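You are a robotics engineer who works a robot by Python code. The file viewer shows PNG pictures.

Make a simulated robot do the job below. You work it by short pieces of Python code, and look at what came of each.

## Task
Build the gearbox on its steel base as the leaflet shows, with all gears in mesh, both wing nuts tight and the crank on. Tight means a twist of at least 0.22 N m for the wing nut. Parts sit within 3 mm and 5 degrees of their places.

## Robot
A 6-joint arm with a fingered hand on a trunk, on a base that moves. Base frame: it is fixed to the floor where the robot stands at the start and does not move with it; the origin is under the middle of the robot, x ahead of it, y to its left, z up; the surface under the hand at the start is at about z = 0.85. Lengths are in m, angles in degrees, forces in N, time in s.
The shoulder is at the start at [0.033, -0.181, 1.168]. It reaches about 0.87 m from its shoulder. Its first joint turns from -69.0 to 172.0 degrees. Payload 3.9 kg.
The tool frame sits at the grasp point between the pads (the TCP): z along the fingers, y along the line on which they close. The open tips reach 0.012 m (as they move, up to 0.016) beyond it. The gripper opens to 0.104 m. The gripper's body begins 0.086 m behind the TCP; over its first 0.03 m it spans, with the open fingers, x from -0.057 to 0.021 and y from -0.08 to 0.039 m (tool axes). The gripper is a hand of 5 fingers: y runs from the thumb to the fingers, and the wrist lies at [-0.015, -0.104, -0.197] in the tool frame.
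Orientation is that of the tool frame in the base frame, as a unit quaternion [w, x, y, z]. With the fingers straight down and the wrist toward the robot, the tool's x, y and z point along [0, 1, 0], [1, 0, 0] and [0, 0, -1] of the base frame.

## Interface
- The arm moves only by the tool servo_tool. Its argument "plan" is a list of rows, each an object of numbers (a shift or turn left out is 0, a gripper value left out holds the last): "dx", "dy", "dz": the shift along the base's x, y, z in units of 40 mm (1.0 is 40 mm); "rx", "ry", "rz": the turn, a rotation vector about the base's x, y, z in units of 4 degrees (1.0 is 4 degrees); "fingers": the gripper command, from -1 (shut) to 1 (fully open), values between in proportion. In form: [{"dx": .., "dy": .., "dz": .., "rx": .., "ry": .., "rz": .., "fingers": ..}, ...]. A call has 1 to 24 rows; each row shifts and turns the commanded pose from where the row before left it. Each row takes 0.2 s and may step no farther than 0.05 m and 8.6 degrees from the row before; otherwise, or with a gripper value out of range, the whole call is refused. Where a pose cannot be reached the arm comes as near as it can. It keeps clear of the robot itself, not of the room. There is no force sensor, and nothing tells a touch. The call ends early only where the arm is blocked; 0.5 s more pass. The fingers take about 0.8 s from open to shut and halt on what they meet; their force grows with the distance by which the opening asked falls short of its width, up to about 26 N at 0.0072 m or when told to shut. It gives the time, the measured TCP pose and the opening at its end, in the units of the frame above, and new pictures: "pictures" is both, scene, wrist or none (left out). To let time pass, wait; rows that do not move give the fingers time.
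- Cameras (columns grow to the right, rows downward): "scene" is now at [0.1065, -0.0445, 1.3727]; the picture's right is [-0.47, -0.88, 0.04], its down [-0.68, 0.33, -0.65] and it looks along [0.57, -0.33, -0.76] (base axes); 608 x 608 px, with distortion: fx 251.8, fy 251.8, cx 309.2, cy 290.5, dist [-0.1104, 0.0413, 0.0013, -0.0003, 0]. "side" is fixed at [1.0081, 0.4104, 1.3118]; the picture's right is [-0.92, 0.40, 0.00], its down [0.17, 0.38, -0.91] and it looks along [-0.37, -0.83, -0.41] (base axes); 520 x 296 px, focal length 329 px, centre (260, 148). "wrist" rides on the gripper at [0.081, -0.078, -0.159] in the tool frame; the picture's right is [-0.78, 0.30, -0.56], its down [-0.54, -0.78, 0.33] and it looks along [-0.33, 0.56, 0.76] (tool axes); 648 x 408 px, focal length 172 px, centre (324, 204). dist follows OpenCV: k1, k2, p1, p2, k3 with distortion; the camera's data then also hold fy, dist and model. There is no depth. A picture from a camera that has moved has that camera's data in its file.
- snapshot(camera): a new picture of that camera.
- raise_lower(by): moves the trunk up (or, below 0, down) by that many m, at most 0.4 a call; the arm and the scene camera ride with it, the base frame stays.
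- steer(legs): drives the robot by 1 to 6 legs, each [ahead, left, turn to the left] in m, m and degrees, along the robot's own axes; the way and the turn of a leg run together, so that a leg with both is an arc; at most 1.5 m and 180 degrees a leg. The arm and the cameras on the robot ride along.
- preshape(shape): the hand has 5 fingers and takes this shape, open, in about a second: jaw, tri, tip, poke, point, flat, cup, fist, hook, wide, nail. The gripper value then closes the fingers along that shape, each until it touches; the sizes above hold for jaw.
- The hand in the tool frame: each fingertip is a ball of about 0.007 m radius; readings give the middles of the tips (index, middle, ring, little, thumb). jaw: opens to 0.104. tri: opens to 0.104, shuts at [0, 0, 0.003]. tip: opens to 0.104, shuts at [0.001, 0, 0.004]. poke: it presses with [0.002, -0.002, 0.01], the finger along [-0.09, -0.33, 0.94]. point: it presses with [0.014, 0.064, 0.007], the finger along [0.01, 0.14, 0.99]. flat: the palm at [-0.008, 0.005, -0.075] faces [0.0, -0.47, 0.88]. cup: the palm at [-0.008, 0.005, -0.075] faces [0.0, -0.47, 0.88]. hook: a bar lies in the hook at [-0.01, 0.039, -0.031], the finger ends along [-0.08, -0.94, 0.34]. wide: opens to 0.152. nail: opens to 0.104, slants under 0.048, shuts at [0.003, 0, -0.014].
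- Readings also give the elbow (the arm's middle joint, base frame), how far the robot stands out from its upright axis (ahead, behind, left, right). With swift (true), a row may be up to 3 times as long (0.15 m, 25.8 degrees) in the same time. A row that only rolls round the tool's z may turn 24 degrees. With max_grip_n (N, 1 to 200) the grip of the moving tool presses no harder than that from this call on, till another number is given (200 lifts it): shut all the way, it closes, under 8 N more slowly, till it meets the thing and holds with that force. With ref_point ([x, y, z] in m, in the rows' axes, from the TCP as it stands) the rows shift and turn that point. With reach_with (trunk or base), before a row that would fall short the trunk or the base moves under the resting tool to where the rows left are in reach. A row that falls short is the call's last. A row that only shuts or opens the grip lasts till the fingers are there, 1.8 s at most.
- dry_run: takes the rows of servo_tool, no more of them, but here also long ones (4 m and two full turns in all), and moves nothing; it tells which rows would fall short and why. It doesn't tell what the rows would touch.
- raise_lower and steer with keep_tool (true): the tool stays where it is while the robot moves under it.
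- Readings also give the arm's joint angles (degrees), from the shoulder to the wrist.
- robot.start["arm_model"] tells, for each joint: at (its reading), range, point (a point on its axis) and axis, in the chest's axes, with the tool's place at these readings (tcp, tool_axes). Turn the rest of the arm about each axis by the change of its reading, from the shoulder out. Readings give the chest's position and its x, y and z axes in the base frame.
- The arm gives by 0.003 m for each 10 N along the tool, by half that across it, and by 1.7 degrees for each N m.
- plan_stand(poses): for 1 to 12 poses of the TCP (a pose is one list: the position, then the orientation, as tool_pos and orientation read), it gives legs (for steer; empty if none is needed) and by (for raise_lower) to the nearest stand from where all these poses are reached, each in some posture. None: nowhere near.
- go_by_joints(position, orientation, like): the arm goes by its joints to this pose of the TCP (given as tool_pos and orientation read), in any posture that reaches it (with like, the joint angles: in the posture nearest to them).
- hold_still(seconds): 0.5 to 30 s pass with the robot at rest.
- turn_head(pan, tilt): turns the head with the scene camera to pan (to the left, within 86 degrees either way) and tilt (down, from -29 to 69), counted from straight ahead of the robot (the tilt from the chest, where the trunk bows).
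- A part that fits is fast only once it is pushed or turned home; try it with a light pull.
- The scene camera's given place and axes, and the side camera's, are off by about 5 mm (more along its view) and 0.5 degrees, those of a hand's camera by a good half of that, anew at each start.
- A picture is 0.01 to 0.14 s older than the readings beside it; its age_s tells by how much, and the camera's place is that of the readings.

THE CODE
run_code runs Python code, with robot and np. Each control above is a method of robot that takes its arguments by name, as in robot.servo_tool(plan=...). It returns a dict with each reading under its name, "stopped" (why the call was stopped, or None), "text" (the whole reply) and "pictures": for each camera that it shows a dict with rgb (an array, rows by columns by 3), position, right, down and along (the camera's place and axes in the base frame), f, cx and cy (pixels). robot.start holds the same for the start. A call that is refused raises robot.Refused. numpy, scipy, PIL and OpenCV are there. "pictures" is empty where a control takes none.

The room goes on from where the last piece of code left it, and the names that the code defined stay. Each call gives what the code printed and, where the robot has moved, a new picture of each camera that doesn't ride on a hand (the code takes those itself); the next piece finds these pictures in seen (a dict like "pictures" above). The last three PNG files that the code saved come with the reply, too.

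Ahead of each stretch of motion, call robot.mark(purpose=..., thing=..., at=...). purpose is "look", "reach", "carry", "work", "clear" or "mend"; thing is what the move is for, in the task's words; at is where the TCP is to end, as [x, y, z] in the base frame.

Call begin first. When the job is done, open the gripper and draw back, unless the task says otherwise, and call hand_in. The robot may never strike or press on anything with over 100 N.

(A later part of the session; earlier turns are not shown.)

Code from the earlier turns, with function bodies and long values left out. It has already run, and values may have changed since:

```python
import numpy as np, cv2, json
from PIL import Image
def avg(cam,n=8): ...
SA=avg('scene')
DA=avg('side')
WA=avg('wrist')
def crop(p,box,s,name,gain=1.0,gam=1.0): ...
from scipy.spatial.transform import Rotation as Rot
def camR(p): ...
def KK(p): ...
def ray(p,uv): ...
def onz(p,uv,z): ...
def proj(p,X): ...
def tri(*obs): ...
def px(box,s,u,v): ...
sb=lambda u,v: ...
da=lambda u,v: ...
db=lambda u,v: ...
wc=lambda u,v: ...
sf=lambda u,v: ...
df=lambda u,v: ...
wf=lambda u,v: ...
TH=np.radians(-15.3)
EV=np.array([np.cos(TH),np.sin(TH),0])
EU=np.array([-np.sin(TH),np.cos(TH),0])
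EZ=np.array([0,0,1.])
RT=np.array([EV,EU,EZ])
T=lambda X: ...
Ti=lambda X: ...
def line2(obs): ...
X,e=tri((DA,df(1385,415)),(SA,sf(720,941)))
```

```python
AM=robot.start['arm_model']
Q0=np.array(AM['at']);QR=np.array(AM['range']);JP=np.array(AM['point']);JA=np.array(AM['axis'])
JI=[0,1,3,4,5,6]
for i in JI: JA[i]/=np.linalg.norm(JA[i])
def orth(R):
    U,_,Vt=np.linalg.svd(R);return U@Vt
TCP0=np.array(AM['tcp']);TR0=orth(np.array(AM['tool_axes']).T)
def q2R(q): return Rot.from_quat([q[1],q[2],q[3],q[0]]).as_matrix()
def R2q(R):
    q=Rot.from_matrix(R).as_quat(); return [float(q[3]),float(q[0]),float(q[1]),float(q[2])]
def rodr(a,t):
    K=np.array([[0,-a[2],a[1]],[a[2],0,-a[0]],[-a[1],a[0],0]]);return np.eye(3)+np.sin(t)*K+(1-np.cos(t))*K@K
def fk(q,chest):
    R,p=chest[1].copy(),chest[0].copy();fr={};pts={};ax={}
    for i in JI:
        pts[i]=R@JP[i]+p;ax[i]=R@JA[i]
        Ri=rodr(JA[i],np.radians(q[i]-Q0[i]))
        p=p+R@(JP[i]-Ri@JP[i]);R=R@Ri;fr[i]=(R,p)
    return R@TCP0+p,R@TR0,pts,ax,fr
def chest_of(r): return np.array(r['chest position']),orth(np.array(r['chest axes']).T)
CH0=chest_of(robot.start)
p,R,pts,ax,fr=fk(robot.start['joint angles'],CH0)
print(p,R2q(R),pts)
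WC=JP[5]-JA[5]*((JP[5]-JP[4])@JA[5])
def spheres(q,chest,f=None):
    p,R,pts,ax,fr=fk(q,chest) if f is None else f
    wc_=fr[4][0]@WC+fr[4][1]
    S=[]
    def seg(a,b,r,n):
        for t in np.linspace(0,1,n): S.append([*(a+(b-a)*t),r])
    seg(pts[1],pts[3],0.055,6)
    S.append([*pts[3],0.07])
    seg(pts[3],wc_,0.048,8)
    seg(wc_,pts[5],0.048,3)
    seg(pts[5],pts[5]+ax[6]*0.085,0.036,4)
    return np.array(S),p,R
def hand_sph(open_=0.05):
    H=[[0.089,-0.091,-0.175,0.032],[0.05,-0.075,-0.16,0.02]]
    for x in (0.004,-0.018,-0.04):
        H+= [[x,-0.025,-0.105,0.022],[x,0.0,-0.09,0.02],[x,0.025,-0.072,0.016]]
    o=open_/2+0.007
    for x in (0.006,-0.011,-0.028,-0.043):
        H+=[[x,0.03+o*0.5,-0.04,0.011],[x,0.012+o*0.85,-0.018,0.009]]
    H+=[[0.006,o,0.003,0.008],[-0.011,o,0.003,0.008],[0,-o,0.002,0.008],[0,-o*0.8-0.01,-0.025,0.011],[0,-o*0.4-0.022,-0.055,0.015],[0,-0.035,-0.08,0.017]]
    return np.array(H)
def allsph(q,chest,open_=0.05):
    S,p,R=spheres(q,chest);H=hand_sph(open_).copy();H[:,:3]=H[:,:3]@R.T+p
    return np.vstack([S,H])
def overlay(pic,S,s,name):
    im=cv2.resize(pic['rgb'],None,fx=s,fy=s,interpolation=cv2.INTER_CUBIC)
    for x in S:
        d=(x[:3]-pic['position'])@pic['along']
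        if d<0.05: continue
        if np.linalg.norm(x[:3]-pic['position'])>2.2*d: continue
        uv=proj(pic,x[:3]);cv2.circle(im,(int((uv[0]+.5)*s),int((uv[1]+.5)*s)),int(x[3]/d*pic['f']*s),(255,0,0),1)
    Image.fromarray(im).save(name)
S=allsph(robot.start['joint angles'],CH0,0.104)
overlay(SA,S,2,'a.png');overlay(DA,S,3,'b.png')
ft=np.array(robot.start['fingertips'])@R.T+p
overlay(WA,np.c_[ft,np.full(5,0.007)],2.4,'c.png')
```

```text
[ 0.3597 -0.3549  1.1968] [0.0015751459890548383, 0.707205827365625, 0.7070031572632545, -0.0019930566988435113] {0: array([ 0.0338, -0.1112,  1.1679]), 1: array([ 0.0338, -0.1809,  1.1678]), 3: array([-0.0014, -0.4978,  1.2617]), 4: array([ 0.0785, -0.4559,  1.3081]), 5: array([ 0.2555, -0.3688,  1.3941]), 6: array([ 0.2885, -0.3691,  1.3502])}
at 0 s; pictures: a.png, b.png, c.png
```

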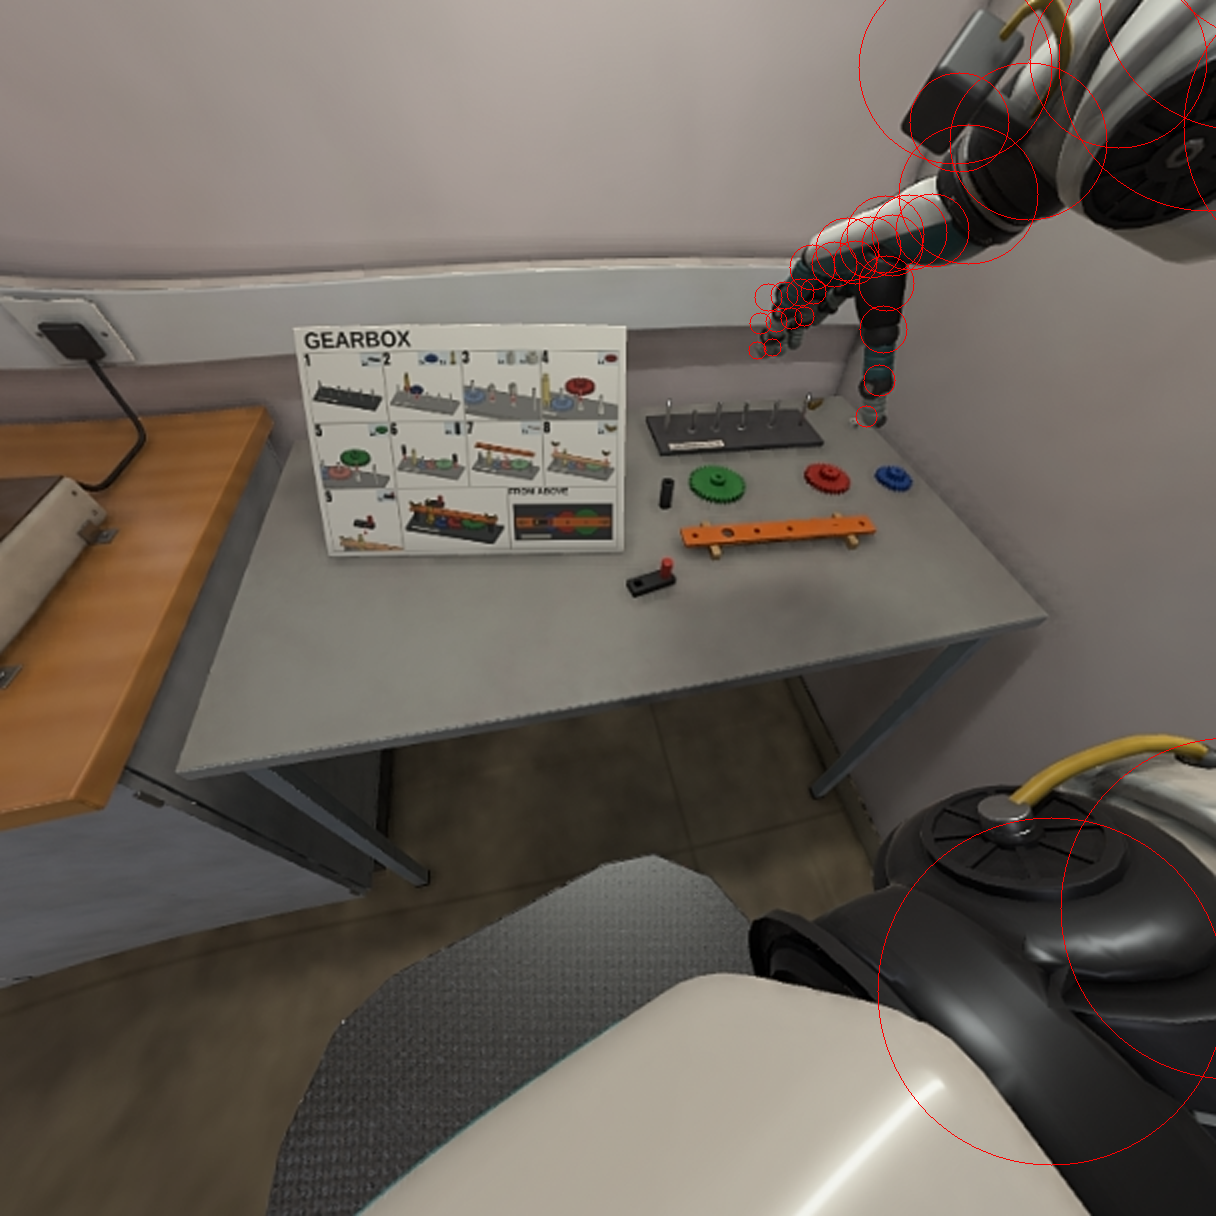

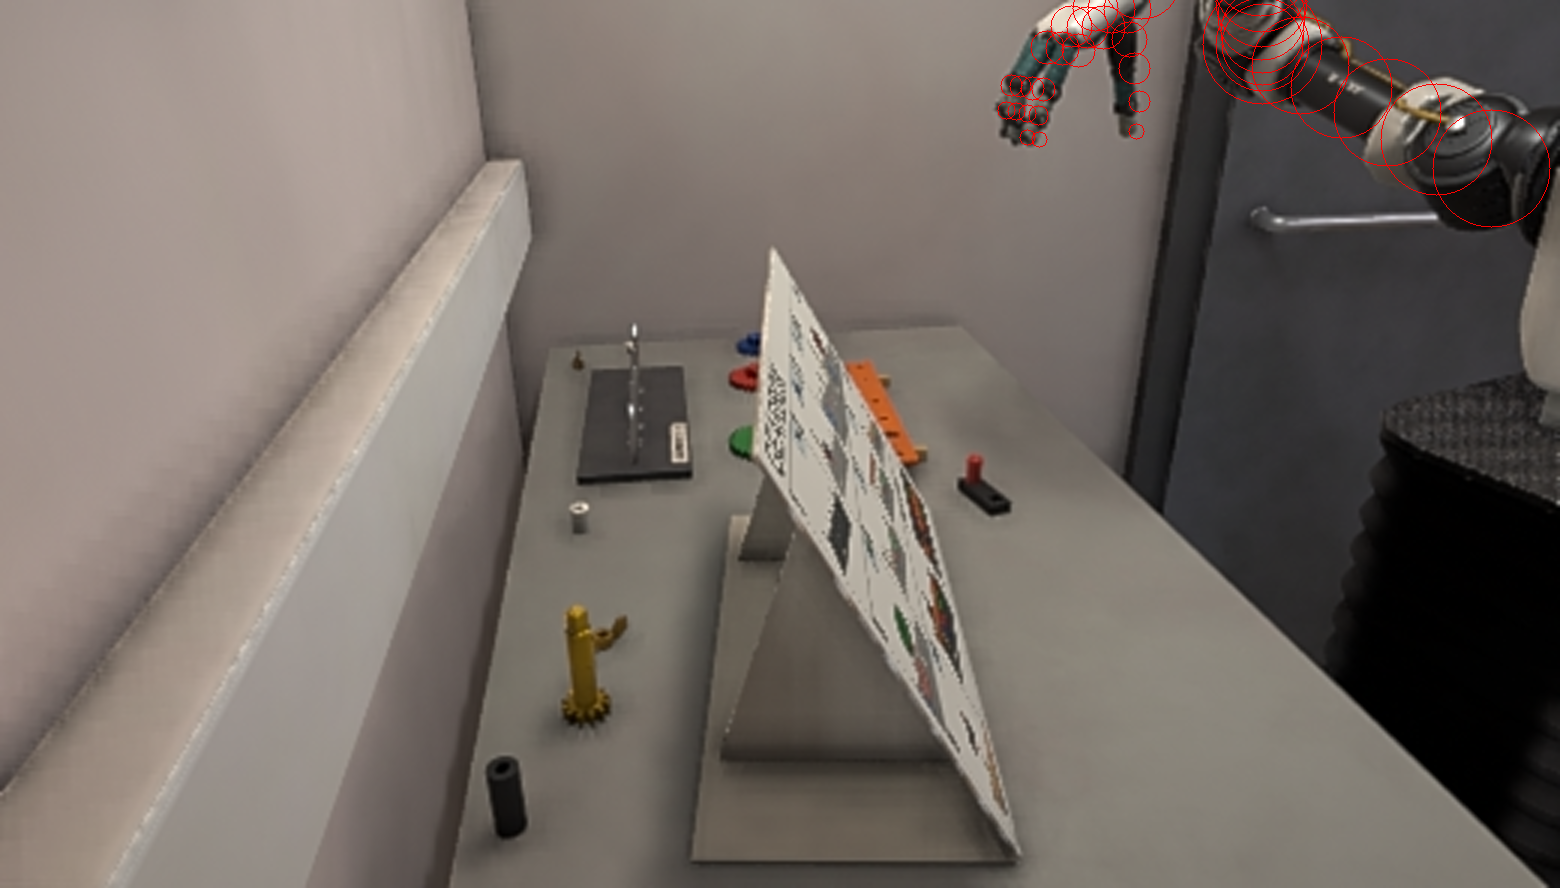

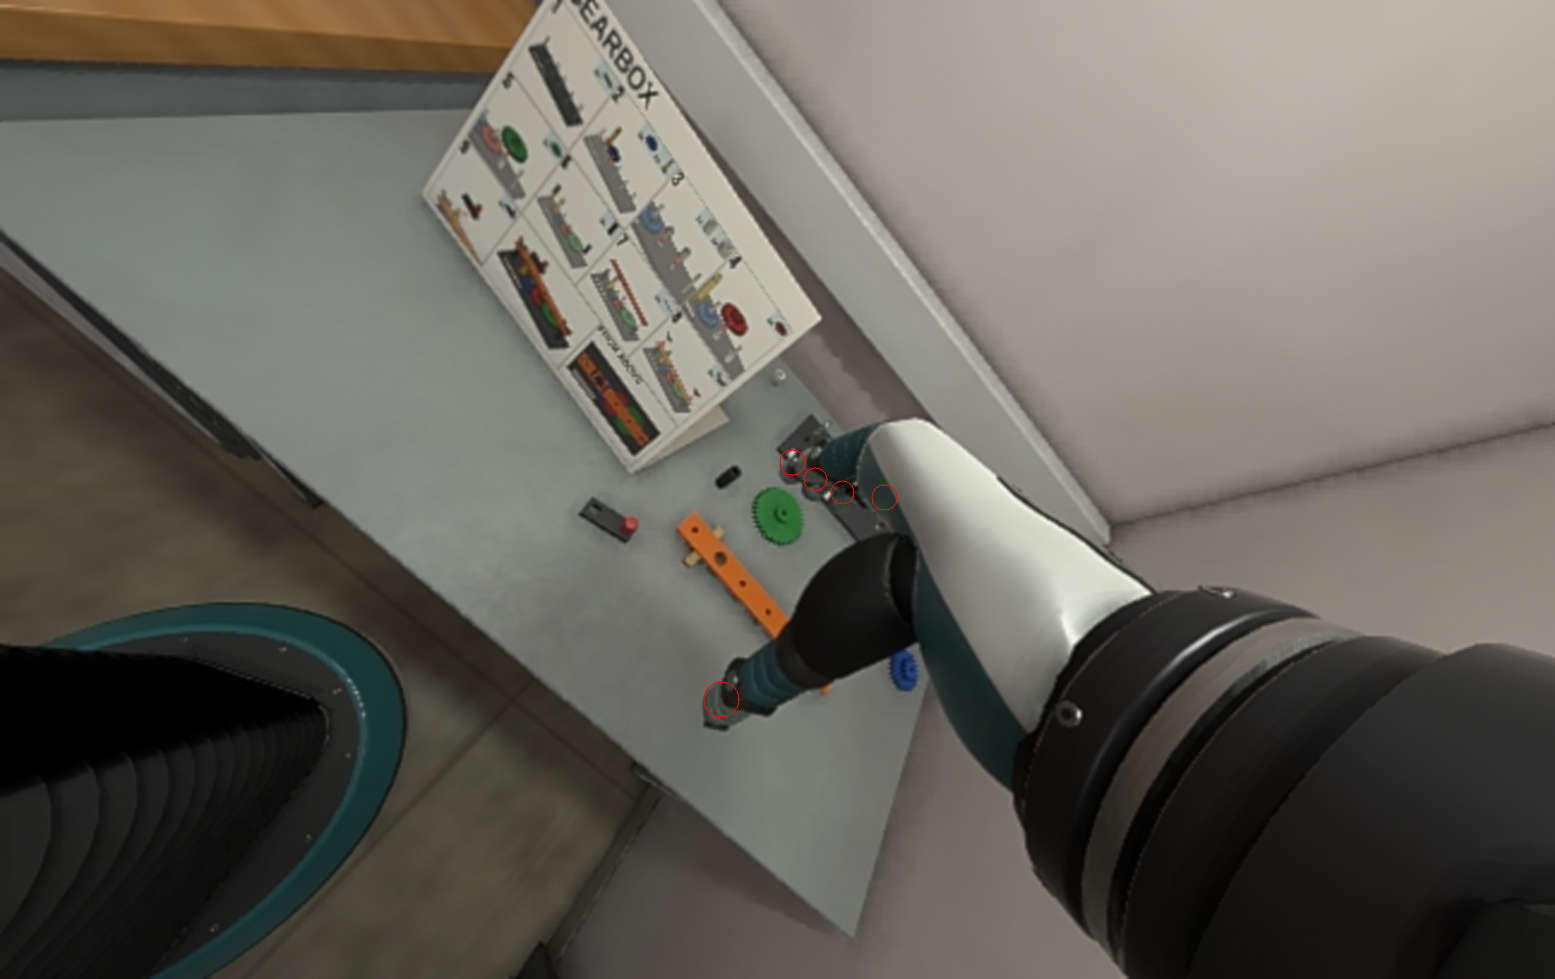

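```python
import time
from scipy import ndimage as ndi
from scipy.optimize import least_squares, minimize
t0=time.time()
# leaflet as point cloud (table frame)
LF=dict(bL=T([0.7115,0.078,0.85]),bR=T([0.540,-0.308,0.85]),tL=T([0.8497,0.0173,1.116]),tR=T([0.674,-0.368,1.116]),fL=T([0.884,-0.001,0.852]),fR=T([0.711,-0.388,0.852]))
print(LF)
def quadpts(a,b,c,d,n=90,m=70):
    s=np.linspace(0,1,n)[:,None,None];t=np.linspace(0,1,m)[None,:,None]
    return ((a*(1-s)+b*s)*(1-t)+(d*(1-s)+c*s)*t).reshape(-1,3)
apL=LF['bL']+(LF['tL']-LF['bL'])*0.85;apR=LF['bR']+(LF['tR']-LF['bR'])*0.85
LP=np.vstack([quadpts(LF['bL'],LF['bR'],LF['tR'],LF['tL']),quadpts(LF['fL'],LF['fR'],apR,apL),quadpts(LF['bL'],LF['fL'],apL,apL),quadpts(LF['bR'],LF['fR'],apR,apR)])
G0=np.array([0.35,-0.5,0.8]);GS=0.005;GN=(150,210,150)
occ=np.ones(GN,bool);ii=np.round((LP-G0)/GS).astype(int);occ[ii[:,0],ii[:,1],ii[:,2]]=False
EDT=(ndi.distance_transform_edt(occ)*GS).astype(np.float32)
def dbox(P,lo,hi):
    d=np.maximum(np.array(lo)-P,P-np.array(hi));return np.linalg.norm(np.maximum(d,0),axis=-1)+np.minimum(d.max(-1),0)
def envd(Pw):
    P=Pw@RT.T
    g=(P-G0)/GS;gc=np.clip(g,0,np.array(GN)-1)
    dl=ndi.map_coordinates(EDT,gc.reshape(-1,3).T,order=1).reshape(P.shape[:-1])+np.linalg.norm(g-gc,axis=-1)*GS*0.5
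    return dict(leaf=dl,duct=dbox(P,[1.002,-1,1.003],[1.2,2,1.112]),wall=1.048-P[...,0],wallR=P[...,1]+0.758,wood=dbox(P,[0.33,0.40,0],[1.1,2,0.9]))
def clear(S):
    e=envd(S[...,:3]);return {k:(v-S[...,3]).min(-1) for k,v in e.items()}
def chest_at(v,u,hd,lift):
    # hd: heading in table frame (deg)
    Rz=rodr(EZ,np.radians(hd)+TH);b=Ti([v,u,0])
    return b+Rz@(CH0[0]-np.array([-0.0003,-0.0019,0]))+EZ*lift,Rz@CH0[1]
def colv(hd):
    # how far column reaches toward the table for heading hd
    c=np.array([[0.178,0.08],[0.166,0.125],[0.132,0.155],[0.09,0.168]]);c=np.vstack([c,c*[1,-1],c*[-1,1],-c])
    h=np.radians(hd);return (c[:,0]*np.cos(h)-c[:,1]*np.sin(h)).max()
def toolR(yaw,lean=0,tilt=0):
    # yaw: direction of tool y in table frame (deg from +v toward +u); lean about tool y; tilt about tool x
    a=np.radians(yaw)+TH;y=np.array([np.cos(a),np.sin(a),0]);z=-EZ;x=np.cross(y,z)
    return np.array([x,y,z]).T@rodr([0,1,0],np.radians(lean))@rodr([1,0,0],np.radians(tilt))
def rlog(R):
    w=np.array([R[2,1]-R[1,2],R[0,2]-R[2,0],R[1,0]-R[0,1]])/2;s=np.linalg.norm(w);c=(np.trace(R)-1)/2
    return w if s<1e-9 else w/s*np.arctan2(s,c)
def ik(pt,Rt,chest,q,it=40):
    q=np.array(q,float)
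    for k in range(it):
        p,R,pts,ax,fr=fk(q,chest)
        e=np.r_[pt-p,0.2*rlog(Rt@R.T)]
        if e@e<1e-9: break
        A=np.array([ax[i] for i in JI]);P=np.array([p-pts[i] for i in JI])
        J=np.c_[np.cross(A,P),0.2*A].T
        dq=J.T@np.linalg.solve(J@J.T+(1e-5+0.02*(e@e))*np.eye(6),e)
        m=np.abs(dq).max()
        if m>0.5:dq*=0.5/m
        q[JI]=np.clip(q[JI]+np.degrees(dq),QR[JI,0],QR[JI,1])
    return q,np.linalg.norm(e)
def jm(q): return np.minimum(q[JI]-QR[JI,0],QR[JI,1]-q[JI]).min()
rng=np.random.default_rng(0)
def opt_stand(Pt,n=25,leanmax=0,liftmax=0.18,q0=None):
    out=[]
    def un(x):
        q=np.zeros(7);q[JI]=x[:6]*57.3;hd=x[8]*57.3
        return q,chest_at(x[6],x[7],hd,x[9]),hd
    def eq(x):
        q,ch,hd=un(x);p,R=fk(q,ch)[:2]
        return np.r_[p-Pt,0.2*rlog(toolR(x[10]*57.3,x[11]*57.3)@R.T)]
    def ine(x):
        q,ch,hd=un(x);c=clear(allsph(q,ch,0.035))
        return np.r_[np.array(list(c.values()))-x[12],0.373-0.012-colv(hd)-x[6]]
    bd=[((QR[i,0]+8)/57.3,(QR[i,1]-8)/57.3) for i in JI]+[(-0.2,0.2),(-0.47,0.3),(-0.5,2.4),(-0.2,liftmax),(-3.2,3.2),(-leanmax/57.3,leanmax/57.3),(-0.2,0.06)]
    bd[2]=(20/57.3,bd[2][1])
    for k in range(n):
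        hd=rng.uniform(0,120);yaw=rng.uniform(-60,120);st=(0.16,np.clip(T(Pt)[1]+rng.uniform(-0.4,0.2),-0.45,0.3),hd,liftmax)
        q,e=ik(Pt,toolR(yaw),chest_at(*st),rng.uniform(QR[:,0],QR[:,1]))
        x=np.r_[q[JI]/57.3,st[0],st[1],hd/57.3,liftmax,yaw/57.3,0,-0.02]
        x=np.clip(x,[b[0] for b in bd],[b[1] for b in bd])
        r=minimize(lambda x:-x[12]*3,x,jac=lambda x:-3*np.eye(13)[12],bounds=bd,constraints=[dict(type='eq',fun=eq),dict(type='ineq',fun=ine)],method='SLSQP',options=dict(maxiter=40,eps=1e-4,ftol=1e-4))
        if np.abs(eq(r.x)).max()<2e-3 and ine(r.x).min()>-2e-3: out.append(r.x)
    out.sort(key=lambda x:-x[12])
    for x in out[:8]:
        print('clr %.3f stand v%.3f u%.3f hd%.0f lift%.2f yaw%.0f lean%.0f'%(x[12],x[6],x[7],x[8]*57.3,x[9],x[10]*57.3,x[11]*57.3),np.round(x[:6]*57.3))
print(time.time()-t0)
opt_stand(np.array([0.877,-0.234,0.862]),n=14)
print(time.time()-t0)
```

```text
{'bL': array([0.6657, 0.263 , 0.85  ]), 'bR': array([ 0.6021, -0.1546,  0.85  ]), 'tL': array([0.815 , 0.2409, 1.116 ]), 'tR': array([ 0.7472, -0.1771,  1.116 ]), 'fL': array([0.8529, 0.2323, 0.852 ]), 'fR': array([ 0.7882, -0.1866,  0.852 ])}
1.405649185180664
clr 0.020 stand v0.193 u-0.072 hd90 lift0.16 yaw-65 lean0 [-58.  89.  55. -87.  58. -53.]
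clr 0.020 stand v0.193 u-0.068 hd90 lift0.16 yaw-65 lean0 [-57.  88.  55. -88.  58. -53.]
clr -0.003 stand v0.154 u0.060 hd64 lift0.15 yaw4 lean0 [ -58.   98.   64. -114.   11.  -97.]
clr -0.027 stand v0.172 u-0.204 hd108 lift0.08 yaw102 lean0 [162. 118.  20. 156.  92.  62.]
clr -0.029 stand v0.156 u-0.009 hd25 lift0.17 yaw-25 lean0 [  62.   10.   20.  156.   51. -126.]
clr -0.032 stand v0.138 u0.009 hd72 lift0.16 yaw41 lean0 [-58.  85.  71.  77.   8.  35.]
clr -0.032 stand v0.078 u0.062 hd85 lift-0.09 yaw65 lean0 [160. 101.  23. 154.  94.  86.]
clr -0.035 stand v0.152 u-0.309 hd57 lift-0.05 yaw-26 lean0 [  81.   22.   23.  153.   82. -118.]
13.9984712600708
at 0 s; pictures: none, as the robot has not moved
```

```python
t0=time.time()
print('nut');opt_stand(np.array([0.877,-0.234,0.862]),n=25,leanmax=20)
print('shaft');opt_stand(np.array([0.909,-0.157,0.905]),n=25,leanmax=0)
print(time.time()-t0)
```

```text
nut
clr 0.037 stand v0.193 u-0.362 hd90 lift0.02 yaw120 lean-20 [-41.  90.  51.  -4.  43.  58.]
clr 0.037 stand v0.193 u-0.222 hd90 lift0.14 yaw48 lean19 [ -58.   89.   51. -155.  -29.  -66.]
clr 0.036 stand v0.187 u-0.179 hd86 lift0.14 yaw48 lean18 [ -58.   90.   51. -155.  -31.  -69.]
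clr 0.031 stand v0.193 u-0.184 hd90 lift0.17 yaw82 lean4 [-31.  76.  45. 156. -42. -78.]
clr 0.031 stand v0.193 u-0.190 hd90 lift0.17 yaw83 lean4 [-31.  76.  46. 156. -41. -78.]
clr 0.031 stand v0.191 u-0.354 hd89 lift0.08 yaw117 lean-20 [  7.  66.  34. -62.  55.  71.]
clr 0.023 stand v0.193 u0.018 hd90 lift0.18 yaw-49 lean-15 [-58.  81.  50. -91.  56. -80.]
clr -0.006 stand v0.157 u0.018 hd50 lift0.07 yaw70 lean-20 [ -58.  123.   67. -140.  -16. -122.]
shaft
clr 0.024 stand v0.173 u0.070 hd72 lift0.17 yaw86 lean0 [-22.  79.  48. 144. -52. -85.]
clr 0.019 stand v0.175 u-0.002 hd105 lift0.17 yaw83 lean0 [ 162.  115.   20.  -22.  -84. -103.]
clr 0.018 stand v0.173 u-0.003 hd105 lift0.16 yaw84 lean0 [ 162.  114.   20.  -23.  -85. -104.]
clr 0.009 stand v0.156 u0.090 hd46 lift0.18 yaw75 lean0 [ 58.  39.  20.  59. -68. -77.]
clr 0.009 stand v0.155 u0.076 hd46 lift0.18 yaw75 lean0 [ 58.  38.  20.  58. -68. -76.]
clr -0.009 stand v0.148 u-0.101 hd55 lift0.01 yaw15 lean0 [ -56.  138.   59.  -49.   21. -144.]
clr -0.015 stand v0.154 u-0.106 hd69 lift0.10 yaw35 lean0 [-58. 110.  64. -25.   6. 163.]
clr -0.016 stand v0.192 u-0.205 hd90 lift0.18 yaw31 lean0 [-58.  90.  74.  19. -16. 122.]
43.557047843933105
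at 0 s; pictures: none, as the robot has not moved
```

```python
t0=time.time()
print('sleeve');opt_stand(np.array([0.977,-0.07,0.888]),n=25,leanmax=0)
print('sleeve20');opt_stand(np.array([0.977,-0.07,0.888]),n=25,leanmax=20)
print(time.time()-t0)
```

```text
sleeve
clr 0.020 stand v0.170 u0.006 hd71 lift0.08 yaw15 lean0 [ -57.  113.   56.  -64.   17. -138.]
clr 0.016 stand v0.144 u0.108 hd117 lift-0.18 yaw-42 lean0 [162.  90.  41. -90. -73.  30.]
clr 0.016 stand v0.171 u0.081 hd99 lift0.18 yaw-42 lean0 [-57.  78.  38. -85.  44. -84.]
clr 0.009 stand v0.187 u-0.092 hd88 lift0.12 yaw35 lean0 [-58.  94.  53. -26.   9. 164.]
clr 0.000 stand v0.189 u0.269 hd93 lift0.16 yaw54 lean0 [162. 115.  20. -21. -73. -91.]
clr -0.007 stand v0.188 u-0.169 hd93 lift0.18 yaw1 lean0 [  30.   61.   20. -153.   46. -131.]
clr -0.010 stand v0.193 u0.026 hd90 lift0.18 yaw57 lean0 [-58.  76.  57.  33.  18.  74.]
clr -0.027 stand v0.088 u0.247 hd58 lift0.12 yaw-15 lean0 [  45.   58.   20. -155.   46. -153.]
sleeve20
clr 0.028 stand v0.193 u-0.064 hd90 lift0.16 yaw5 lean15 [ -53.   89.   53.  -85.   10. -110.]
clr 0.028 stand v0.193 u-0.074 hd90 lift0.15 yaw5 lean14 [ -53.   90.   53.  -85.   12. -109.]
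clr 0.024 stand v0.193 u0.133 hd90 lift0.18 yaw-17 lean-19 [ -56.   87.   50.  -99.   45. -100.]
clr 0.012 stand v0.037 u0.299 hd81 lift-0.17 yaw-74 lean20 [ 52.  85.  20.   9. -78.  89.]
clr 0.003 stand v0.158 u0.112 hd53 lift-0.02 yaw94 lean-20 [ -58.  132.   46. -156.  -46. -110.]
clr -0.000 stand v0.185 u0.231 hd95 lift0.16 yaw83 lean-15 [ 162.  116.   20.  -18.  -78. -122.]
clr -0.023 stand v0.181 u-0.173 hd81 lift0.13 yaw78 lean-12 [ 55.  48.  20.  52. -49. -56.]
clr -0.025 stand v0.153 u0.265 hd33 lift0.17 yaw29 lean-2 [ 61.  26.  20.  31. -44. -29.]
44.24264216423035
at 0 s; pictures: none, as the robot has not moved
```

```python
sN=T(onz(DA,da(603,975),0.853));sF=T(onz(DA,da(638,578),0.853));print(sN,sF)
lu=LF['tL']-LF['tR'];lu/=np.linalg.norm(lu)
o,v=ray(DA,da(750,520));o=T(o);v=T(v);apN=o+v*((sN-o)@lu)/(v@lu);print('apex',apN)
apF=apN+(sF-sN)
def onbot(s): return LF['bL']+lu*((s-LF['bL'])@lu)
LP=np.vstack([quadpts(LF['bL'],LF['bR'],LF['tR'],LF['tL'],120,90),quadpts(LF['bL'],LF['bR'],LF['fR'],LF['fL']),quadpts(onbot(sN),sN,apN,apN),quadpts(onbot(sF),sF,apF,apF)])
occ=np.ones(GN,bool);ii=np.round((LP-G0)/GS).astype(int);occ[ii[:,0],ii[:,1],ii[:,2]]=False
EDT=ndi.gaussian_filter((ndi.distance_transform_edt(occ)*GS).astype(np.float32),0.7)
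KS=[np.array([[0,-a[2],a[1]],[a[2],0,-a[0]],[-a[1],a[0],0]]) for a in JA]
def fkb(Q,chest):
    N=len(Q);R=np.broadcast_to(chest[1],(N,3,3)).copy();p=np.broadcast_to(chest[0],(N,3)).copy();pts={};ax={}
    for i in JI:
        pts[i]=R@JP[i]+p;ax[i]=R@JA[i];t=np.radians(Q[:,i]-Q0[i])[:,None,None]
        Ri=np.eye(3)+np.sin(t)*KS[i]+(1-np.cos(t))*(KS[i]@KS[i])
        p=p+np.einsum('nij,nj->ni',R,JP[i]-Ri@JP[i]);R=R@Ri
        if i==4: wc_=R@WC+p
    return R@TCP0+p,R@TR0,pts,ax,wc_
def sphb(Q,chest,open_=0.04):
    p,R,pts,ax,wc_=fkb(Q,chest);P=[];r=[]
    def seg(a,b,rr,n):
        for t in np.linspace(0,1,n):P.append(a+(b-a)*t);r.append(rr)
    seg(pts[1],pts[3],0.055,6);P.append(pts[3]);r.append(0.07)
    seg(pts[3],wc_,0.048,10);seg(wc_,pts[5],0.048,3);seg(pts[5],pts[5]+ax[6]*0.085,0.036,4)
    H=hand_sph(open_)
    P=np.concatenate([np.stack(P,1),np.einsum('nij,kj->nki',R,H[:,:3])+p[:,None]],1)
    r=np.r_[r,H[:,3]]
    return np.concatenate([P,np.broadcast_to(r[None,:,None],(len(Q),len(r),1))],2),p,R
def ikb(Pt,Rt,chest,Q,it=25):
    Q=np.array(Q,float)
    for k in range(it):
        p,R,pts,ax,_=fkb(Q,chest)
        e=np.c_[Pt-p,0.2*Rot.from_matrix(Rt@R.transpose(0,2,1)).as_rotvec()]
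        J=np.stack([np.c_[np.cross(ax[i],p-pts[i]),0.2*ax[i]] for i in JI],2)
        lam=(1e-5+0.02*(e*e).sum(1))[:,None,None]
        dq=(J.transpose(0,2,1)@np.linalg.solve(J@J.transpose(0,2,1)+lam*np.eye(6),e[...,None]))[...,0]
        dq*=np.minimum(1,0.5/(np.abs(dq).max(1,keepdims=True)+1e-12))
        Q[:,JI]=np.clip(Q[:,JI]+np.degrees(dq),QR[JI,0],QR[JI,1])
    p,R=fkb(Q,chest)[:2]
    e=np.c_[Pt-p,0.2*Rot.from_matrix(Rt@R.transpose(0,2,1)).as_rotvec()]
    return Q,np.linalg.norm(e,axis=1)
def jmb(Q): return np.minimum(Q[:,JI]-QR[JI,0],QR[JI,1]-Q[:,JI]).min(1)
def scan(Pt,stands,yaws,leans,seeds,top=10,open_=0.035):
    res=[]
    Rs=[(y,l,toolR(y,l)) for y in yaws for l in leans]
    Rt=np.array([r[2] for r in Rs for s in seeds]);Qs=np.array([s for r in Rs for s in seeds],float);lab=[r[:2] for r in Rs for s in seeds]
    for st in stands:
        ch=chest_at(*st);Q,e=ikb(Pt,Rt,ch,Qs,18)
        ok=(e<1e-3)&(jmb(Q)>6)&(Q[:,3]>18)&(np.abs(Q[:,5])>15)
        if not ok.any():continue
        c=clear(sphb(Q[ok],ch,open_)[0]);m=np.min(list(c.values()),0);k=m.argmax();i=np.where(ok)[0][k]
        res.append((m[k],st,lab[i],Q[i],{a:round(float(b[k]),3) for a,b in c.items() if b[k]<0.06}))
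    res.sort(key=lambda r:-r[0])
    for r in res[:top]:print('%.3f'%r[0],np.round(r[1],3),r[2],np.round(r[3]),r[4])
    return res
t0=time.time()
stands=[(0.373-0.015-colv(h),u,h,l) for h in (60,75,90) for u in (-0.3,-0.2,-0.1,0,0.1,0.2) for l in (0.08,0.13,0.17)]
seeds=[[-22,79,0,48,144,-52,-85],[-55,89,0,55,-87,50,-80],[-20,75,0,45,-30,50,90]]
print('shaft');_=scan(np.array([0.909,-0.157,0.908]),stands,range(-90,140,10),[-10,0,10],seeds)
print('nut');_=scan(np.array([0.877,-0.234,0.864]),stands,range(-90,140,10),[-10,0,10],seeds)
print('sleeve');_=scan(np.array([0.977,-0.07,0.889]),stands,range(-90,140,10),[-20,-10,0,10,20],seeds)
print(time.time()-t0)
```

```text
[0.8284 0.1512 0.853 ] [ 0.7895 -0.0996  0.853 ]
apex [0.7814 0.1588 1.0256]
shaft
0.030 [ 0.172 -0.1   75.     0.08 ] (100, -10) [-26.  96.   0.  65. 147. -40. -80.] {'leaf': 0.03, 'duct': 0.037}
0.030 [ 0.172  0.    75.     0.17 ] (100, -10) [-26.  82.   0.  55. 148. -45. -97.] {'leaf': 0.03, 'duct': 0.037}
0.030 [ 0.19 -0.2  90.    0.17] (100, -10) [-21.  80.   0.  55. 136. -37. -78.] {'leaf': 0.03, 'duct': 0.037}
0.023 [ 0.172  0.2   75.     0.17 ] (100, -10) [ -25.   74.    0.   18.  155.  -75. -123.] {'leaf': 0.029, 'duct': 0.023}
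0.021 [ 0.19 -0.2  90.    0.13] (90, 0) [-27.  87.   0.  52. 147. -42. -68.] {'leaf': 0.029, 'duct': 0.021}
0.018 [ 0.172  0.    75.     0.13 ] (110, -10) [ -29.   88.    0.   51.  155.  -55. -107.] {'leaf': 0.047, 'duct': 0.018}
0.018 [ 0.19 -0.1  90.    0.17] (90, 0) [-53.  76.   0.  47.   8.  45.  70.] {'leaf': 0.018, 'duct': 0.021}
0.018 [ 0.172  0.1   75.     0.17 ] (90, 0) [-27.  79.   0.  37. 153. -61. -97.] {'leaf': 0.029, 'duct': 0.018, 'wall': 0.06}
0.018 [ 0.158  0.2   60.     0.08 ] (100, -10) [ -18.   88.    0.   45.  146.  -67. -105.] {'leaf': 0.018, 'duct': 0.037}
0.015 [ 0.158  0.1   60.     0.17 ] (90, 0) [ 42.  58.   0.  22.  81. -78. -90.] {'leaf': 0.015, 'duct': 0.021}
nut
0.027 [ 0.19 -0.2  90.    0.17] (90, 0) [-27.  76.   0.  46. 150. -43. -82.] {'leaf': 0.027, 'duct': 0.031}
0.024 [ 0.172 -0.3   75.     0.08 ] (50, 10) [  25.   58.    0.   41. -103.   49.  158.] {'leaf': 0.024, 'duct': 0.047}
0.022 [ 0.19 -0.3  90.    0.08] (70, 10) [-31.  77.   0.  45. -24.  40. 116.] {'leaf': 0.022, 'duct': 0.031}
0.018 [ 0.19 -0.3  90.    0.13] (50, 10) [-29.  72.   0.  50. -40.  23. 143.] {'leaf': 0.018, 'duct': 0.057}
0.016 [ 0.172 -0.2   75.     0.08 ] (50, 10) [-15.  75.   0.  54. -61.  34. 150.] {'leaf': 0.016, 'duct': 0.054}
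0.016 [ 0.172  0.    75.     0.17 ] (80, 0) [-30.  76.   0.  45. 154. -46. -89.] {'leaf': 0.016, 'duct': 0.042}
0.015 [ 0.172 -0.1   75.     0.13 ] (60, 10) [-34.  86.   0.  60. 154. -30. -54.] {'leaf': 0.015, 'duct': 0.049}
0.011 [ 0.19 -0.2  90.    0.13] (120, -10) [ -30.   80.    0.   42.  157.  -58. -113.] {'leaf': 0.026, 'duct': 0.011, 'wall': 0.057}
0.009 [ 0.172  0.1   75.     0.17 ] (-40, -10) [ -50.   85.    0.   57. -107.   49.  -82.] {'leaf': 0.009, 'duct': 0.056}
0.009 [ 0.19 -0.1  90.    0.17] (-40, -10) [ -33.   78.    0.   54. -115.   67.  -77.] {'leaf': 0.009, 'duct': 0.056}
sleeve
0.021 [ 0.172  0.2   75.     0.13 ] (-30, -10) [-55.  99.   0.  52. -91.  46. -95.] {'leaf': 0.025, 'duct': 0.021, 'wall': 0.033}
0.021 [ 0.19  0.1  90.    0.17] (-30, -10) [ -43.   83.    0.   47. -104.   53.  -91.] {'leaf': 0.026, 'duct': 0.021, 'wall': 0.033}
0.020 [ 0.172  0.2   75.     0.17 ] (10, 20) [ -59.   87.    0.   49. -152.  -17.  -53.] {'leaf': 0.02, 'duct': 0.026, 'wall': 0.025}
0.020 [ 0.172  0.1   75.     0.08 ] (-30, -10) [-58. 112.   0.  50. -78.  52. -96.] {'leaf': 0.02, 'duct': 0.021, 'wall': 0.033}
0.017 [ 0.19 -0.1  90.    0.13] (0, 10) [ -59.  100.    0.   51.  -82.   19. -100.] {'leaf': 0.017, 'duct': 0.028, 'wall': 0.034}
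0.017 [ 0.172  0.    75.     0.08 ] (0, 10) [ -46.  104.    0.   59.  -89.   23. -107.] {'leaf': 0.017, 'duct': 0.028, 'wall': 0.034}
0.017 [ 0.19  0.   90.    0.08] (-30, -10) [-39.  95.   0.  47. -97.  64. -93.] {'leaf': 0.017, 'duct': 0.021, 'wall': 0.033}
0.016 [ 0.172  0.2   75.     0.08 ] (-30, -20) [ -47.  100.    0.   49.  -94.   61. -105.] {'leaf': 0.016, 'duct': 0.016, 'wall': 0.03}
0.013 [ 0.172  0.1   75.     0.13 ] (100, -20) [ -26.   84.    0.   52.  152.  -40. -106.] {'leaf': 0.018, 'duct': 0.013, 'wall': 0.05}
0.010 [ 0.158  0.2   60.     0.08 ] (0, 0) [ -48.  106.    0.   59.  -83.   22. -128.] {'leaf': 0.01, 'duct': 0.028, 'wall': 0.034}
12.744513750076294
at 0 s; pictures: none, as the robot has not moved
```

```python
from scipy.sparse import lil_matrix
def full(X):
    Q=np.zeros((len(X),7));Q[:,JI]=X;return Q
def mind(S):
    e=envd(S[...,:3]);return np.min(list(e.values()),0)-S[...,3]
def heldsph(p,R,held):
    H=np.array(held,float);P=np.einsum('nij,kj->nki',R,H[:,:3])+p[:,None]
    return np.concatenate([P,np.broadcast_to(H[None,:,3:],(len(p),len(H),1))],2)
def opt_gap(Pt,st0,q0,yaw,lean,held,leanmax=10,N=11,fixst=False,amax=83,liftmax=0.175,verbose=True,chf=None,nfev=40,want=0.045):
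    chf=chf or chest_at
    sg=np.sign(q0[5])
    def stand(x): return (0.373-0.015-colv(x[1]*57.3),x[0],x[1]*57.3,x[2]) if not fixst else st0
    ch=chf(*st0);zs=np.r_[0,0.03,np.linspace(0.06,1.19-Pt[2]+0.03,N-2)]
    Qs=[];q=np.array(q0,float)
    for z in zs:
        q,e=ik(Pt+EZ*z+EU*max(0,z-0.05)*0.3,toolR(yaw,lean),ch,q);q[1]=min(q[1],amax);Qs.append(q[JI].copy())
    x0=np.r_[st0[1],st0[2]/57.3,st0[3],yaw/57.3,lean/57.3,np.array(Qs).ravel()/57.3]
    def res(x):
        X=x[5:].reshape(N,6);Q=full(X*57.3);S,p,R=sphb(Q,chf(*stand(x)),0.035)
        S=np.concatenate([S,heldsph(p,R,held)],1)
        d=mind(S);Rg=toolR(x[3]*57.3,x[4]*57.3)
        c=np.sqrt((np.maximum(want-d,0)**4).sum(1)+1e-16)*600
        ex=np.zeros((N,6))
        for k in (0,1):ex[k]=np.r_[p[k]-Pt-EZ*zs[k],0.2*rlog(Rg@R[k].T)]*300
        ex[2:,0]=(p[2:,2]-Pt[2]-zs[2:])*30
        ex[2:,1]=np.maximum(R[2:,2,2]+0.85,0)*3
        ex[-1,2]=max(0,p[-1]@EV-0.86)*10
        lim=np.c_[np.maximum(Q[:,1]-amax,0),np.maximum(20-sg*Q[:,5],0),np.maximum(24-Q[:,3],0),np.maximum(QR[JI,0]+8-Q[:,JI],0),np.maximum(Q[:,JI]-QR[JI,1]+8,0)]*0.15
        sm=np.zeros((N,6));sm[1:-1]=(X[2:]-2*X[1:-1]+X[:-2])*1.5
        ve=np.zeros((N,6));ve[1:]=(X[1:]-X[:-1])*0.3
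        return np.r_[np.c_[c,ex,lim,sm,ve].ravel(),max(0,abs(x[4])*57.3-leanmax),x[4]*0.3,max(0,x[2]-liftmax)*100,max(0,-0.44-x[0])*100]
    m=34;sp=lil_matrix((N*m+4,len(x0)));sp[:,:5]=1
    for k in range(N): sp[k*m:(k+1)*m,5+6*max(k-1,0):5+6*min(k+2,N)]=1
    r=least_squares(res,x0,jac_sparsity=sp,max_nfev=nfev,diff_step=None,x_scale=1.0,tr_solver='lsmr',tr_options=dict(maxiter=400))
    x=r.x;Q=full(x[5:].reshape(N,6)*57.3);S,p,R=sphb(Q,chf(*stand(x)),0.035);S=np.concatenate([S,heldsph(p,R,held)],1);d=mind(S).min(1)
    if verbose:print('cost %.2f'%r.cost,'stand',np.round(stand(x),3),'yaw %.0f lean %.0f'%(x[3]*57.3,x[4]*57.3),'clr',np.round(d*1000),np.round(Q[0]),np.round(Q[-1]),T(p[-1]).round(2))
    return dict(st=stand(x),yaw=x[3]*57.3,lean=x[4]*57.3,Q=Q,p=p,R=R,d=d,cost=r.cost)
# dense-jacobian variant converges better
import scipy.optimize as so
from scipy.optimize._numdiff import approx_derivative,group_columns
_ls=so.least_squares
def least_squares(f,x0,jac_sparsity=None,max_nfev=40,**k):
    if jac_sparsity is None: return _ls(f,x0,max_nfev=max_nfev,**k)
    sp=jac_sparsity.tocsc();g=group_columns(sp)
    return _ls(f,x0,jac=lambda x:approx_derivative(f,x,method='2-point',abs_step=1e-4,sparsity=(sp,g)).toarray(),max_nfev=max_nfev)
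t0=time.time()
hs=[[0,0,0.05,0.018],[0,0,0.025,0.009]]
PS=np.array([0.909,-0.157,0.908])
a=opt_gap(PS,(0.19,-0.2,90,0.17),[-21,80,0,55,136,-37,-78],95,-5,hs,nfev=80)
a2=opt_gap(PS,(0.17,0.0,75,0.17),[-21,80,0,55,136,-37,-78],95,-5,hs,nfev=80)
b=opt_gap(PS,(0.19,-0.2,90,0.17),[-30,75,0,45,-20,40,90],90,0,hs,nfev=80)
c=opt_gap(PS,(0.17,0.1,80,0.17),[-43,80,0,47,-104,53,-91],-30,0,hs,nfev=80)
print(time.time()-t0)
```

```text
cost 0.27 stand [ 0.184 -0.171 86.207  0.175] yaw 107 lean -10 clr [25. 27. 28. 31. 37. 45. 54. 63. 46. 41. 52.] [ -5.  73.   0.  50. 120. -50. -83.] [ 31.  82.   0.  66. 105. -70. -28.] [0.86 0.24 1.22]
cost 0.24 stand [ 0.165  0.095 68.16   0.175] yaw 105 lean -10 clr [27. 27. 29. 35. 41. 44. 43. 42. 40. 39. 47.] [  -3.   73.    0.   43.  124.  -65. -104.] [  30.   83.    0.   56.  138. -101.  -94.] [0.84 0.25 1.22]
cost 3.97 stand [ 0.19  -0.194 89.99   0.179] yaw 92 lean -3 clr [-7. 16. 22. 34. 38. 40. 41. 43. 42. 41. 42.] [ -5.  66.   0.  27. -50.  53.  89.] [ 11.  84.   0.  37. -41.  73. 120.] [0.86 0.22 1.22]
cost 0.85 stand [ 0.176  0.043 79.052  0.175] yaw -51 lean -10 clr [12. 15. 33. 35. 37. 40. 54. 52. 64. 85. 97.] [  -7.   73.    0.   52. -133.   83.  -84.] [  36.   81.    0.   82. -130.  107. -103.] [0.84 0.33 1.22]
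28.343759536743164
at 0 s; pictures: none, as the robot has not moved
```

```python
t0=time.time()
PN=np.array([0.877,-0.234,0.864]);PL=np.array([0.977,-0.07,0.889])
hn=[[0,0,0.0,0.02]];hl=[[0,0,0.03,0.01]]
n1=opt_gap(PN,(0.19,-0.2,90,0.17),[-21,80,0,55,136,-37,-78],95,-5,hn,nfev=70)
n2=opt_gap(PN,(0.17,0.0,75,0.17),[-21,80,0,55,136,-37,-78],95,-5,hn,nfev=70,leanmax=3)
l1=opt_gap(PL,(0.17,0.1,75,0.17),[-21,80,0,55,136,-37,-78],100,-20,hl,nfev=70,leanmax=25)
l2=opt_gap(PL,(0.17,0.2,75,0.17),[-50,80,0,49,-152,-25,-53],10,20,hl,nfev=70,leanmax=25)
l3=opt_gap(PL,(0.19,0.1,90,0.17),[-43,80,0,47,-104,53,-91],-30,-10,hl,nfev=70,leanmax=20)
print(time.time()-t0)
```

```text
cost 1.13 stand [ 0.171  0.01  73.302  0.176] yaw 94 lean -6 clr [10. 35. 26. 29. 32. 32. 33. 31. 38. 54. 78.] [ -19.   72.    0.   42.  141.  -54. -100.] [ 31.  81.   0.  70. 113. -75. -32.] [0.86 0.29 1.22]
cost 1.13 stand [ 0.171  0.009 73.444  0.176] yaw 89 lean -3 clr [10. 32. 26. 31. 35. 32. 33. 32. 35. 43. 56.] [-19.  72.   0.  42. 141. -53. -95.] [ 27.  82.   0.  61. 134. -75. -58.] [0.86 0.29 1.22]
cost 0.99 stand [ 0.185 -0.037 86.91   0.176] yaw 108 lean -25 clr [ 16.  19.  32.  34.  32.  35.  41.  60.  77.  94. 114.] [ -15.   74.    0.   46.  140.  -37. -109.] [ 21.  83.   0.  70. 123. -46. -57.] [0.85 0.45 1.22]
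cost 8.02 stand [ 0.175  0.249 77.538  0.185] yaw 9 lean 25 clr [ 9.  7. 17. 26. 29. 25. 24. 24. 30. 30. 27.] [ -51.   75.    0.   39. -160.  -28.  -52.] [ -47.   87.    0.   22. -122. -107.  -97.] [0.88 0.37 1.2 ]
cost 1.82 stand [ 0.19   0.044 90.004  0.176] yaw -39 lean -3 clr [ 15.   5.  34.  52.  59.  61.  67.  77.  92. 108. 127.] [ -16.   75.    0.   44. -125.   65.  -85.] [  39.   83.    0.   60. -120.  107. -110.] [0.83 0.42 1.22]
41.462700843811035
at 0 s; pictures: none, as the robot has not moved
```

```python
t0=time.time()
TG=dict(blue=[0.70,-0.672,0.868],red=[0.716,-0.544,0.868],green=[0.73,-0.341,0.868],spS=[0.880,-0.693,0.858],spT=[0.933,-0.18,0.862],nutR=[0.952,-0.639,0.86],sl1=[0.697,-0.24,0.888],
 plate=[0.60,-0.41,0.87],crank=[0.535,-0.17,0.86],s1=[0.878,-0.291,0.93],s1l=[0.878,-0.291,0.90],p3=[0.876,-0.38,0.88],p5=[0.873,-0.5,0.88],s6=[0.872,-0.562,0.93],s6h=[0.872,-0.562,0.99])
yaws=np.arange(-60,101,10)
def cover(st,seed,tg=TG,chf=None,mc=0.025):
    ch=(chf or chest_at)(*st);names=list(tg)
    Pt=np.array([Ti(tg[n]) for n in names for y in yaws]);Rt=np.array([toolR(y) for n in names for y in yaws])
    Q,e=ikb(Pt,Rt,ch,np.tile(np.array(seed,float),(len(Pt),1)),20)
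    ok=(e<1e-3)&(jmb(Q)>6)&(Q[:,3]>22)&(Q[:,5]*np.sign(seed[5])>18)&(Q[:,1]<83)&(Q[:,1]>8)
    d=mind(sphb(Q,ch,0.035)[0]).min(1);ok&=d>mc
    ok=ok.reshape(len(names),-1)
    return {n:yaws[o] for n,o in zip(names,ok)}
out=[]
for h in (15,30,45,60,75):
  for u in (-0.45,-0.38,-0.3):
    for l in (0.0,0.06,0.12,0.17):
        st=(0.373-0.015-colv(h),u,h,l);c=cover(st,[20,40,0,60,120,-55,0])
        out.append((sum(len(v)>0 for v in c.values()),sum(min(len(v),8) for v in c.values()),st,c))
out.sort(key=lambda o:(-o[0],-o[1]))
for o in out[:10]:print(o[0],o[1],np.round(o[2],3),{k:(int(v.min()),int(v.max())) if len(v) else None for k,v in o[3].items()})
print(time.time()-t0)
```

```text
11 60 [ 0.152 -0.3   45.     0.12 ] {'blue': None, 'red': None, 'green': (-20, 100), 'spS': None, 'spT': (50, 50), 'nutR': (-40, 0), 'sl1': (0, 100), 'plate': None, 'crank': (90, 100), 's1': (20, 100), 's1l': (0, 100), 'p3': (-60, 100), 'p5': (-60, 80), 's6': (70, 80), 's6h': (80, 90)}
10 71 [ 0.152 -0.3   30.     0.17 ] {'blue': None, 'red': (-60, 100), 'green': (0, 100), 'spS': None, 'spT': None, 'nutR': None, 'sl1': (60, 100), 'plate': (-10, 30), 'crank': None, 's1': (20, 80), 's1l': (0, 70), 'p3': (-60, 70), 'p5': (-60, 60), 's6': (-60, 60), 's6h': (-60, 70)}
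10 68 [ 0.152 -0.3   30.     0.12 ] {'blue': None, 'red': (-60, -40), 'green': (0, 100), 'spS': None, 'spT': None, 'nutR': None, 'sl1': (60, 100), 'plate': (-10, 20), 'crank': None, 's1': (20, 90), 's1l': (0, 80), 'p3': (-60, 80), 'p5': (-60, 70), 's6': (-60, 70), 's6h': (-60, 70)}
10 65 [ 0.152 -0.3   30.     0.   ] {'blue': None, 'red': None, 'green': (-10, 100), 'spS': None, 'spT': (50, 50), 'nutR': (-40, 10), 'sl1': (50, 90), 'plate': None, 'crank': None, 's1': (20, 100), 's1l': (0, 90), 'p3': (-60, 90), 'p5': (-60, 90), 's6': (-60, 80), 's6h': (30, 70)}
10 63 [ 0.152 -0.38  45.     0.17 ] {'blue': None, 'red': None, 'green': (-20, 100), 'spS': None, 'spT': None, 'nutR': (-40, 10), 'sl1': (40, 100), 'plate': (-10, 10), 'crank': None, 's1': (20, 90), 's1l': (0, 90), 'p3': (-60, 90), 'p5': (-60, 80), 's6': (-60, 90), 's6h': (90, 100)}
10 60 [ 0.152 -0.3   45.     0.17 ] {'blue': None, 'red': None, 'green': (-60, 100), 'spS': None, 'spT': None, 'nutR': None, 'sl1': (0, 100), 'plate': (-50, -10), 'crank': (90, 100), 's1': (20, 100), 's1l': (0, 90), 'p3': (-60, 80), 'p5': (-60, 70), 's6': (50, 70), 's6h': (70, 80)}
10 59 [ 0.152 -0.38  30.     0.12 ] {'blue': None, 'red': (-60, -30), 'green': (40, 100), 'spS': None, 'spT': None, 'nutR': (-30, 0), 'sl1': None, 'plate': (30, 50), 'crank': None, 's1': (40, 80), 's1l': (40, 70), 'p3': (-10, 80), 'p5': (-60, 80), 's6': (-60, 80), 's6h': (-60, 90)}
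10 59 [ 0.152 -0.45  45.     0.17 ] {'blue': None, 'red': (-60, -60), 'green': (10, 100), 'spS': None, 'spT': None, 'nutR': (-40, 10), 'sl1': (70, 100), 'plate': None, 'crank': None, 's1': (20, 80), 's1l': (0, 80), 'p3': (-60, 90), 'p5': (-60, 90), 's6': (-60, 100), 's6h': (-60, 100)}
10 59 [ 0.152 -0.38  45.     0.12 ] {'blue': None, 'red': None, 'green': (-20, 100), 'spS': None, 'spT': None, 'nutR': (-40, 10), 'sl1': (40, 100), 'plate': (-10, 0), 'crank': None, 's1': (20, 100), 's1l': (0, 100), 'p3': (-60, 100), 'p5': (-60, 90), 's6': (90, 100), 's6h': (90, 100)}
10 51 [ 0.152 -0.38  45.     0.06 ] {'blue': None, 'red': None, 'green': (-20, 100), 'spS': None, 'spT': (40, 50), 'nutR': (-40, -30), 'sl1': (30, 100), 'plate': None, 'crank': None, 's1': (20, 100), 's1l': (0, 100), 'p3': (-60, 100), 'p5': (-60, 100), 's6': (90, 100), 's6h': (100, 100)}
10.525195360183716
at 0 s; pictures: none, as the robot has not moved
```

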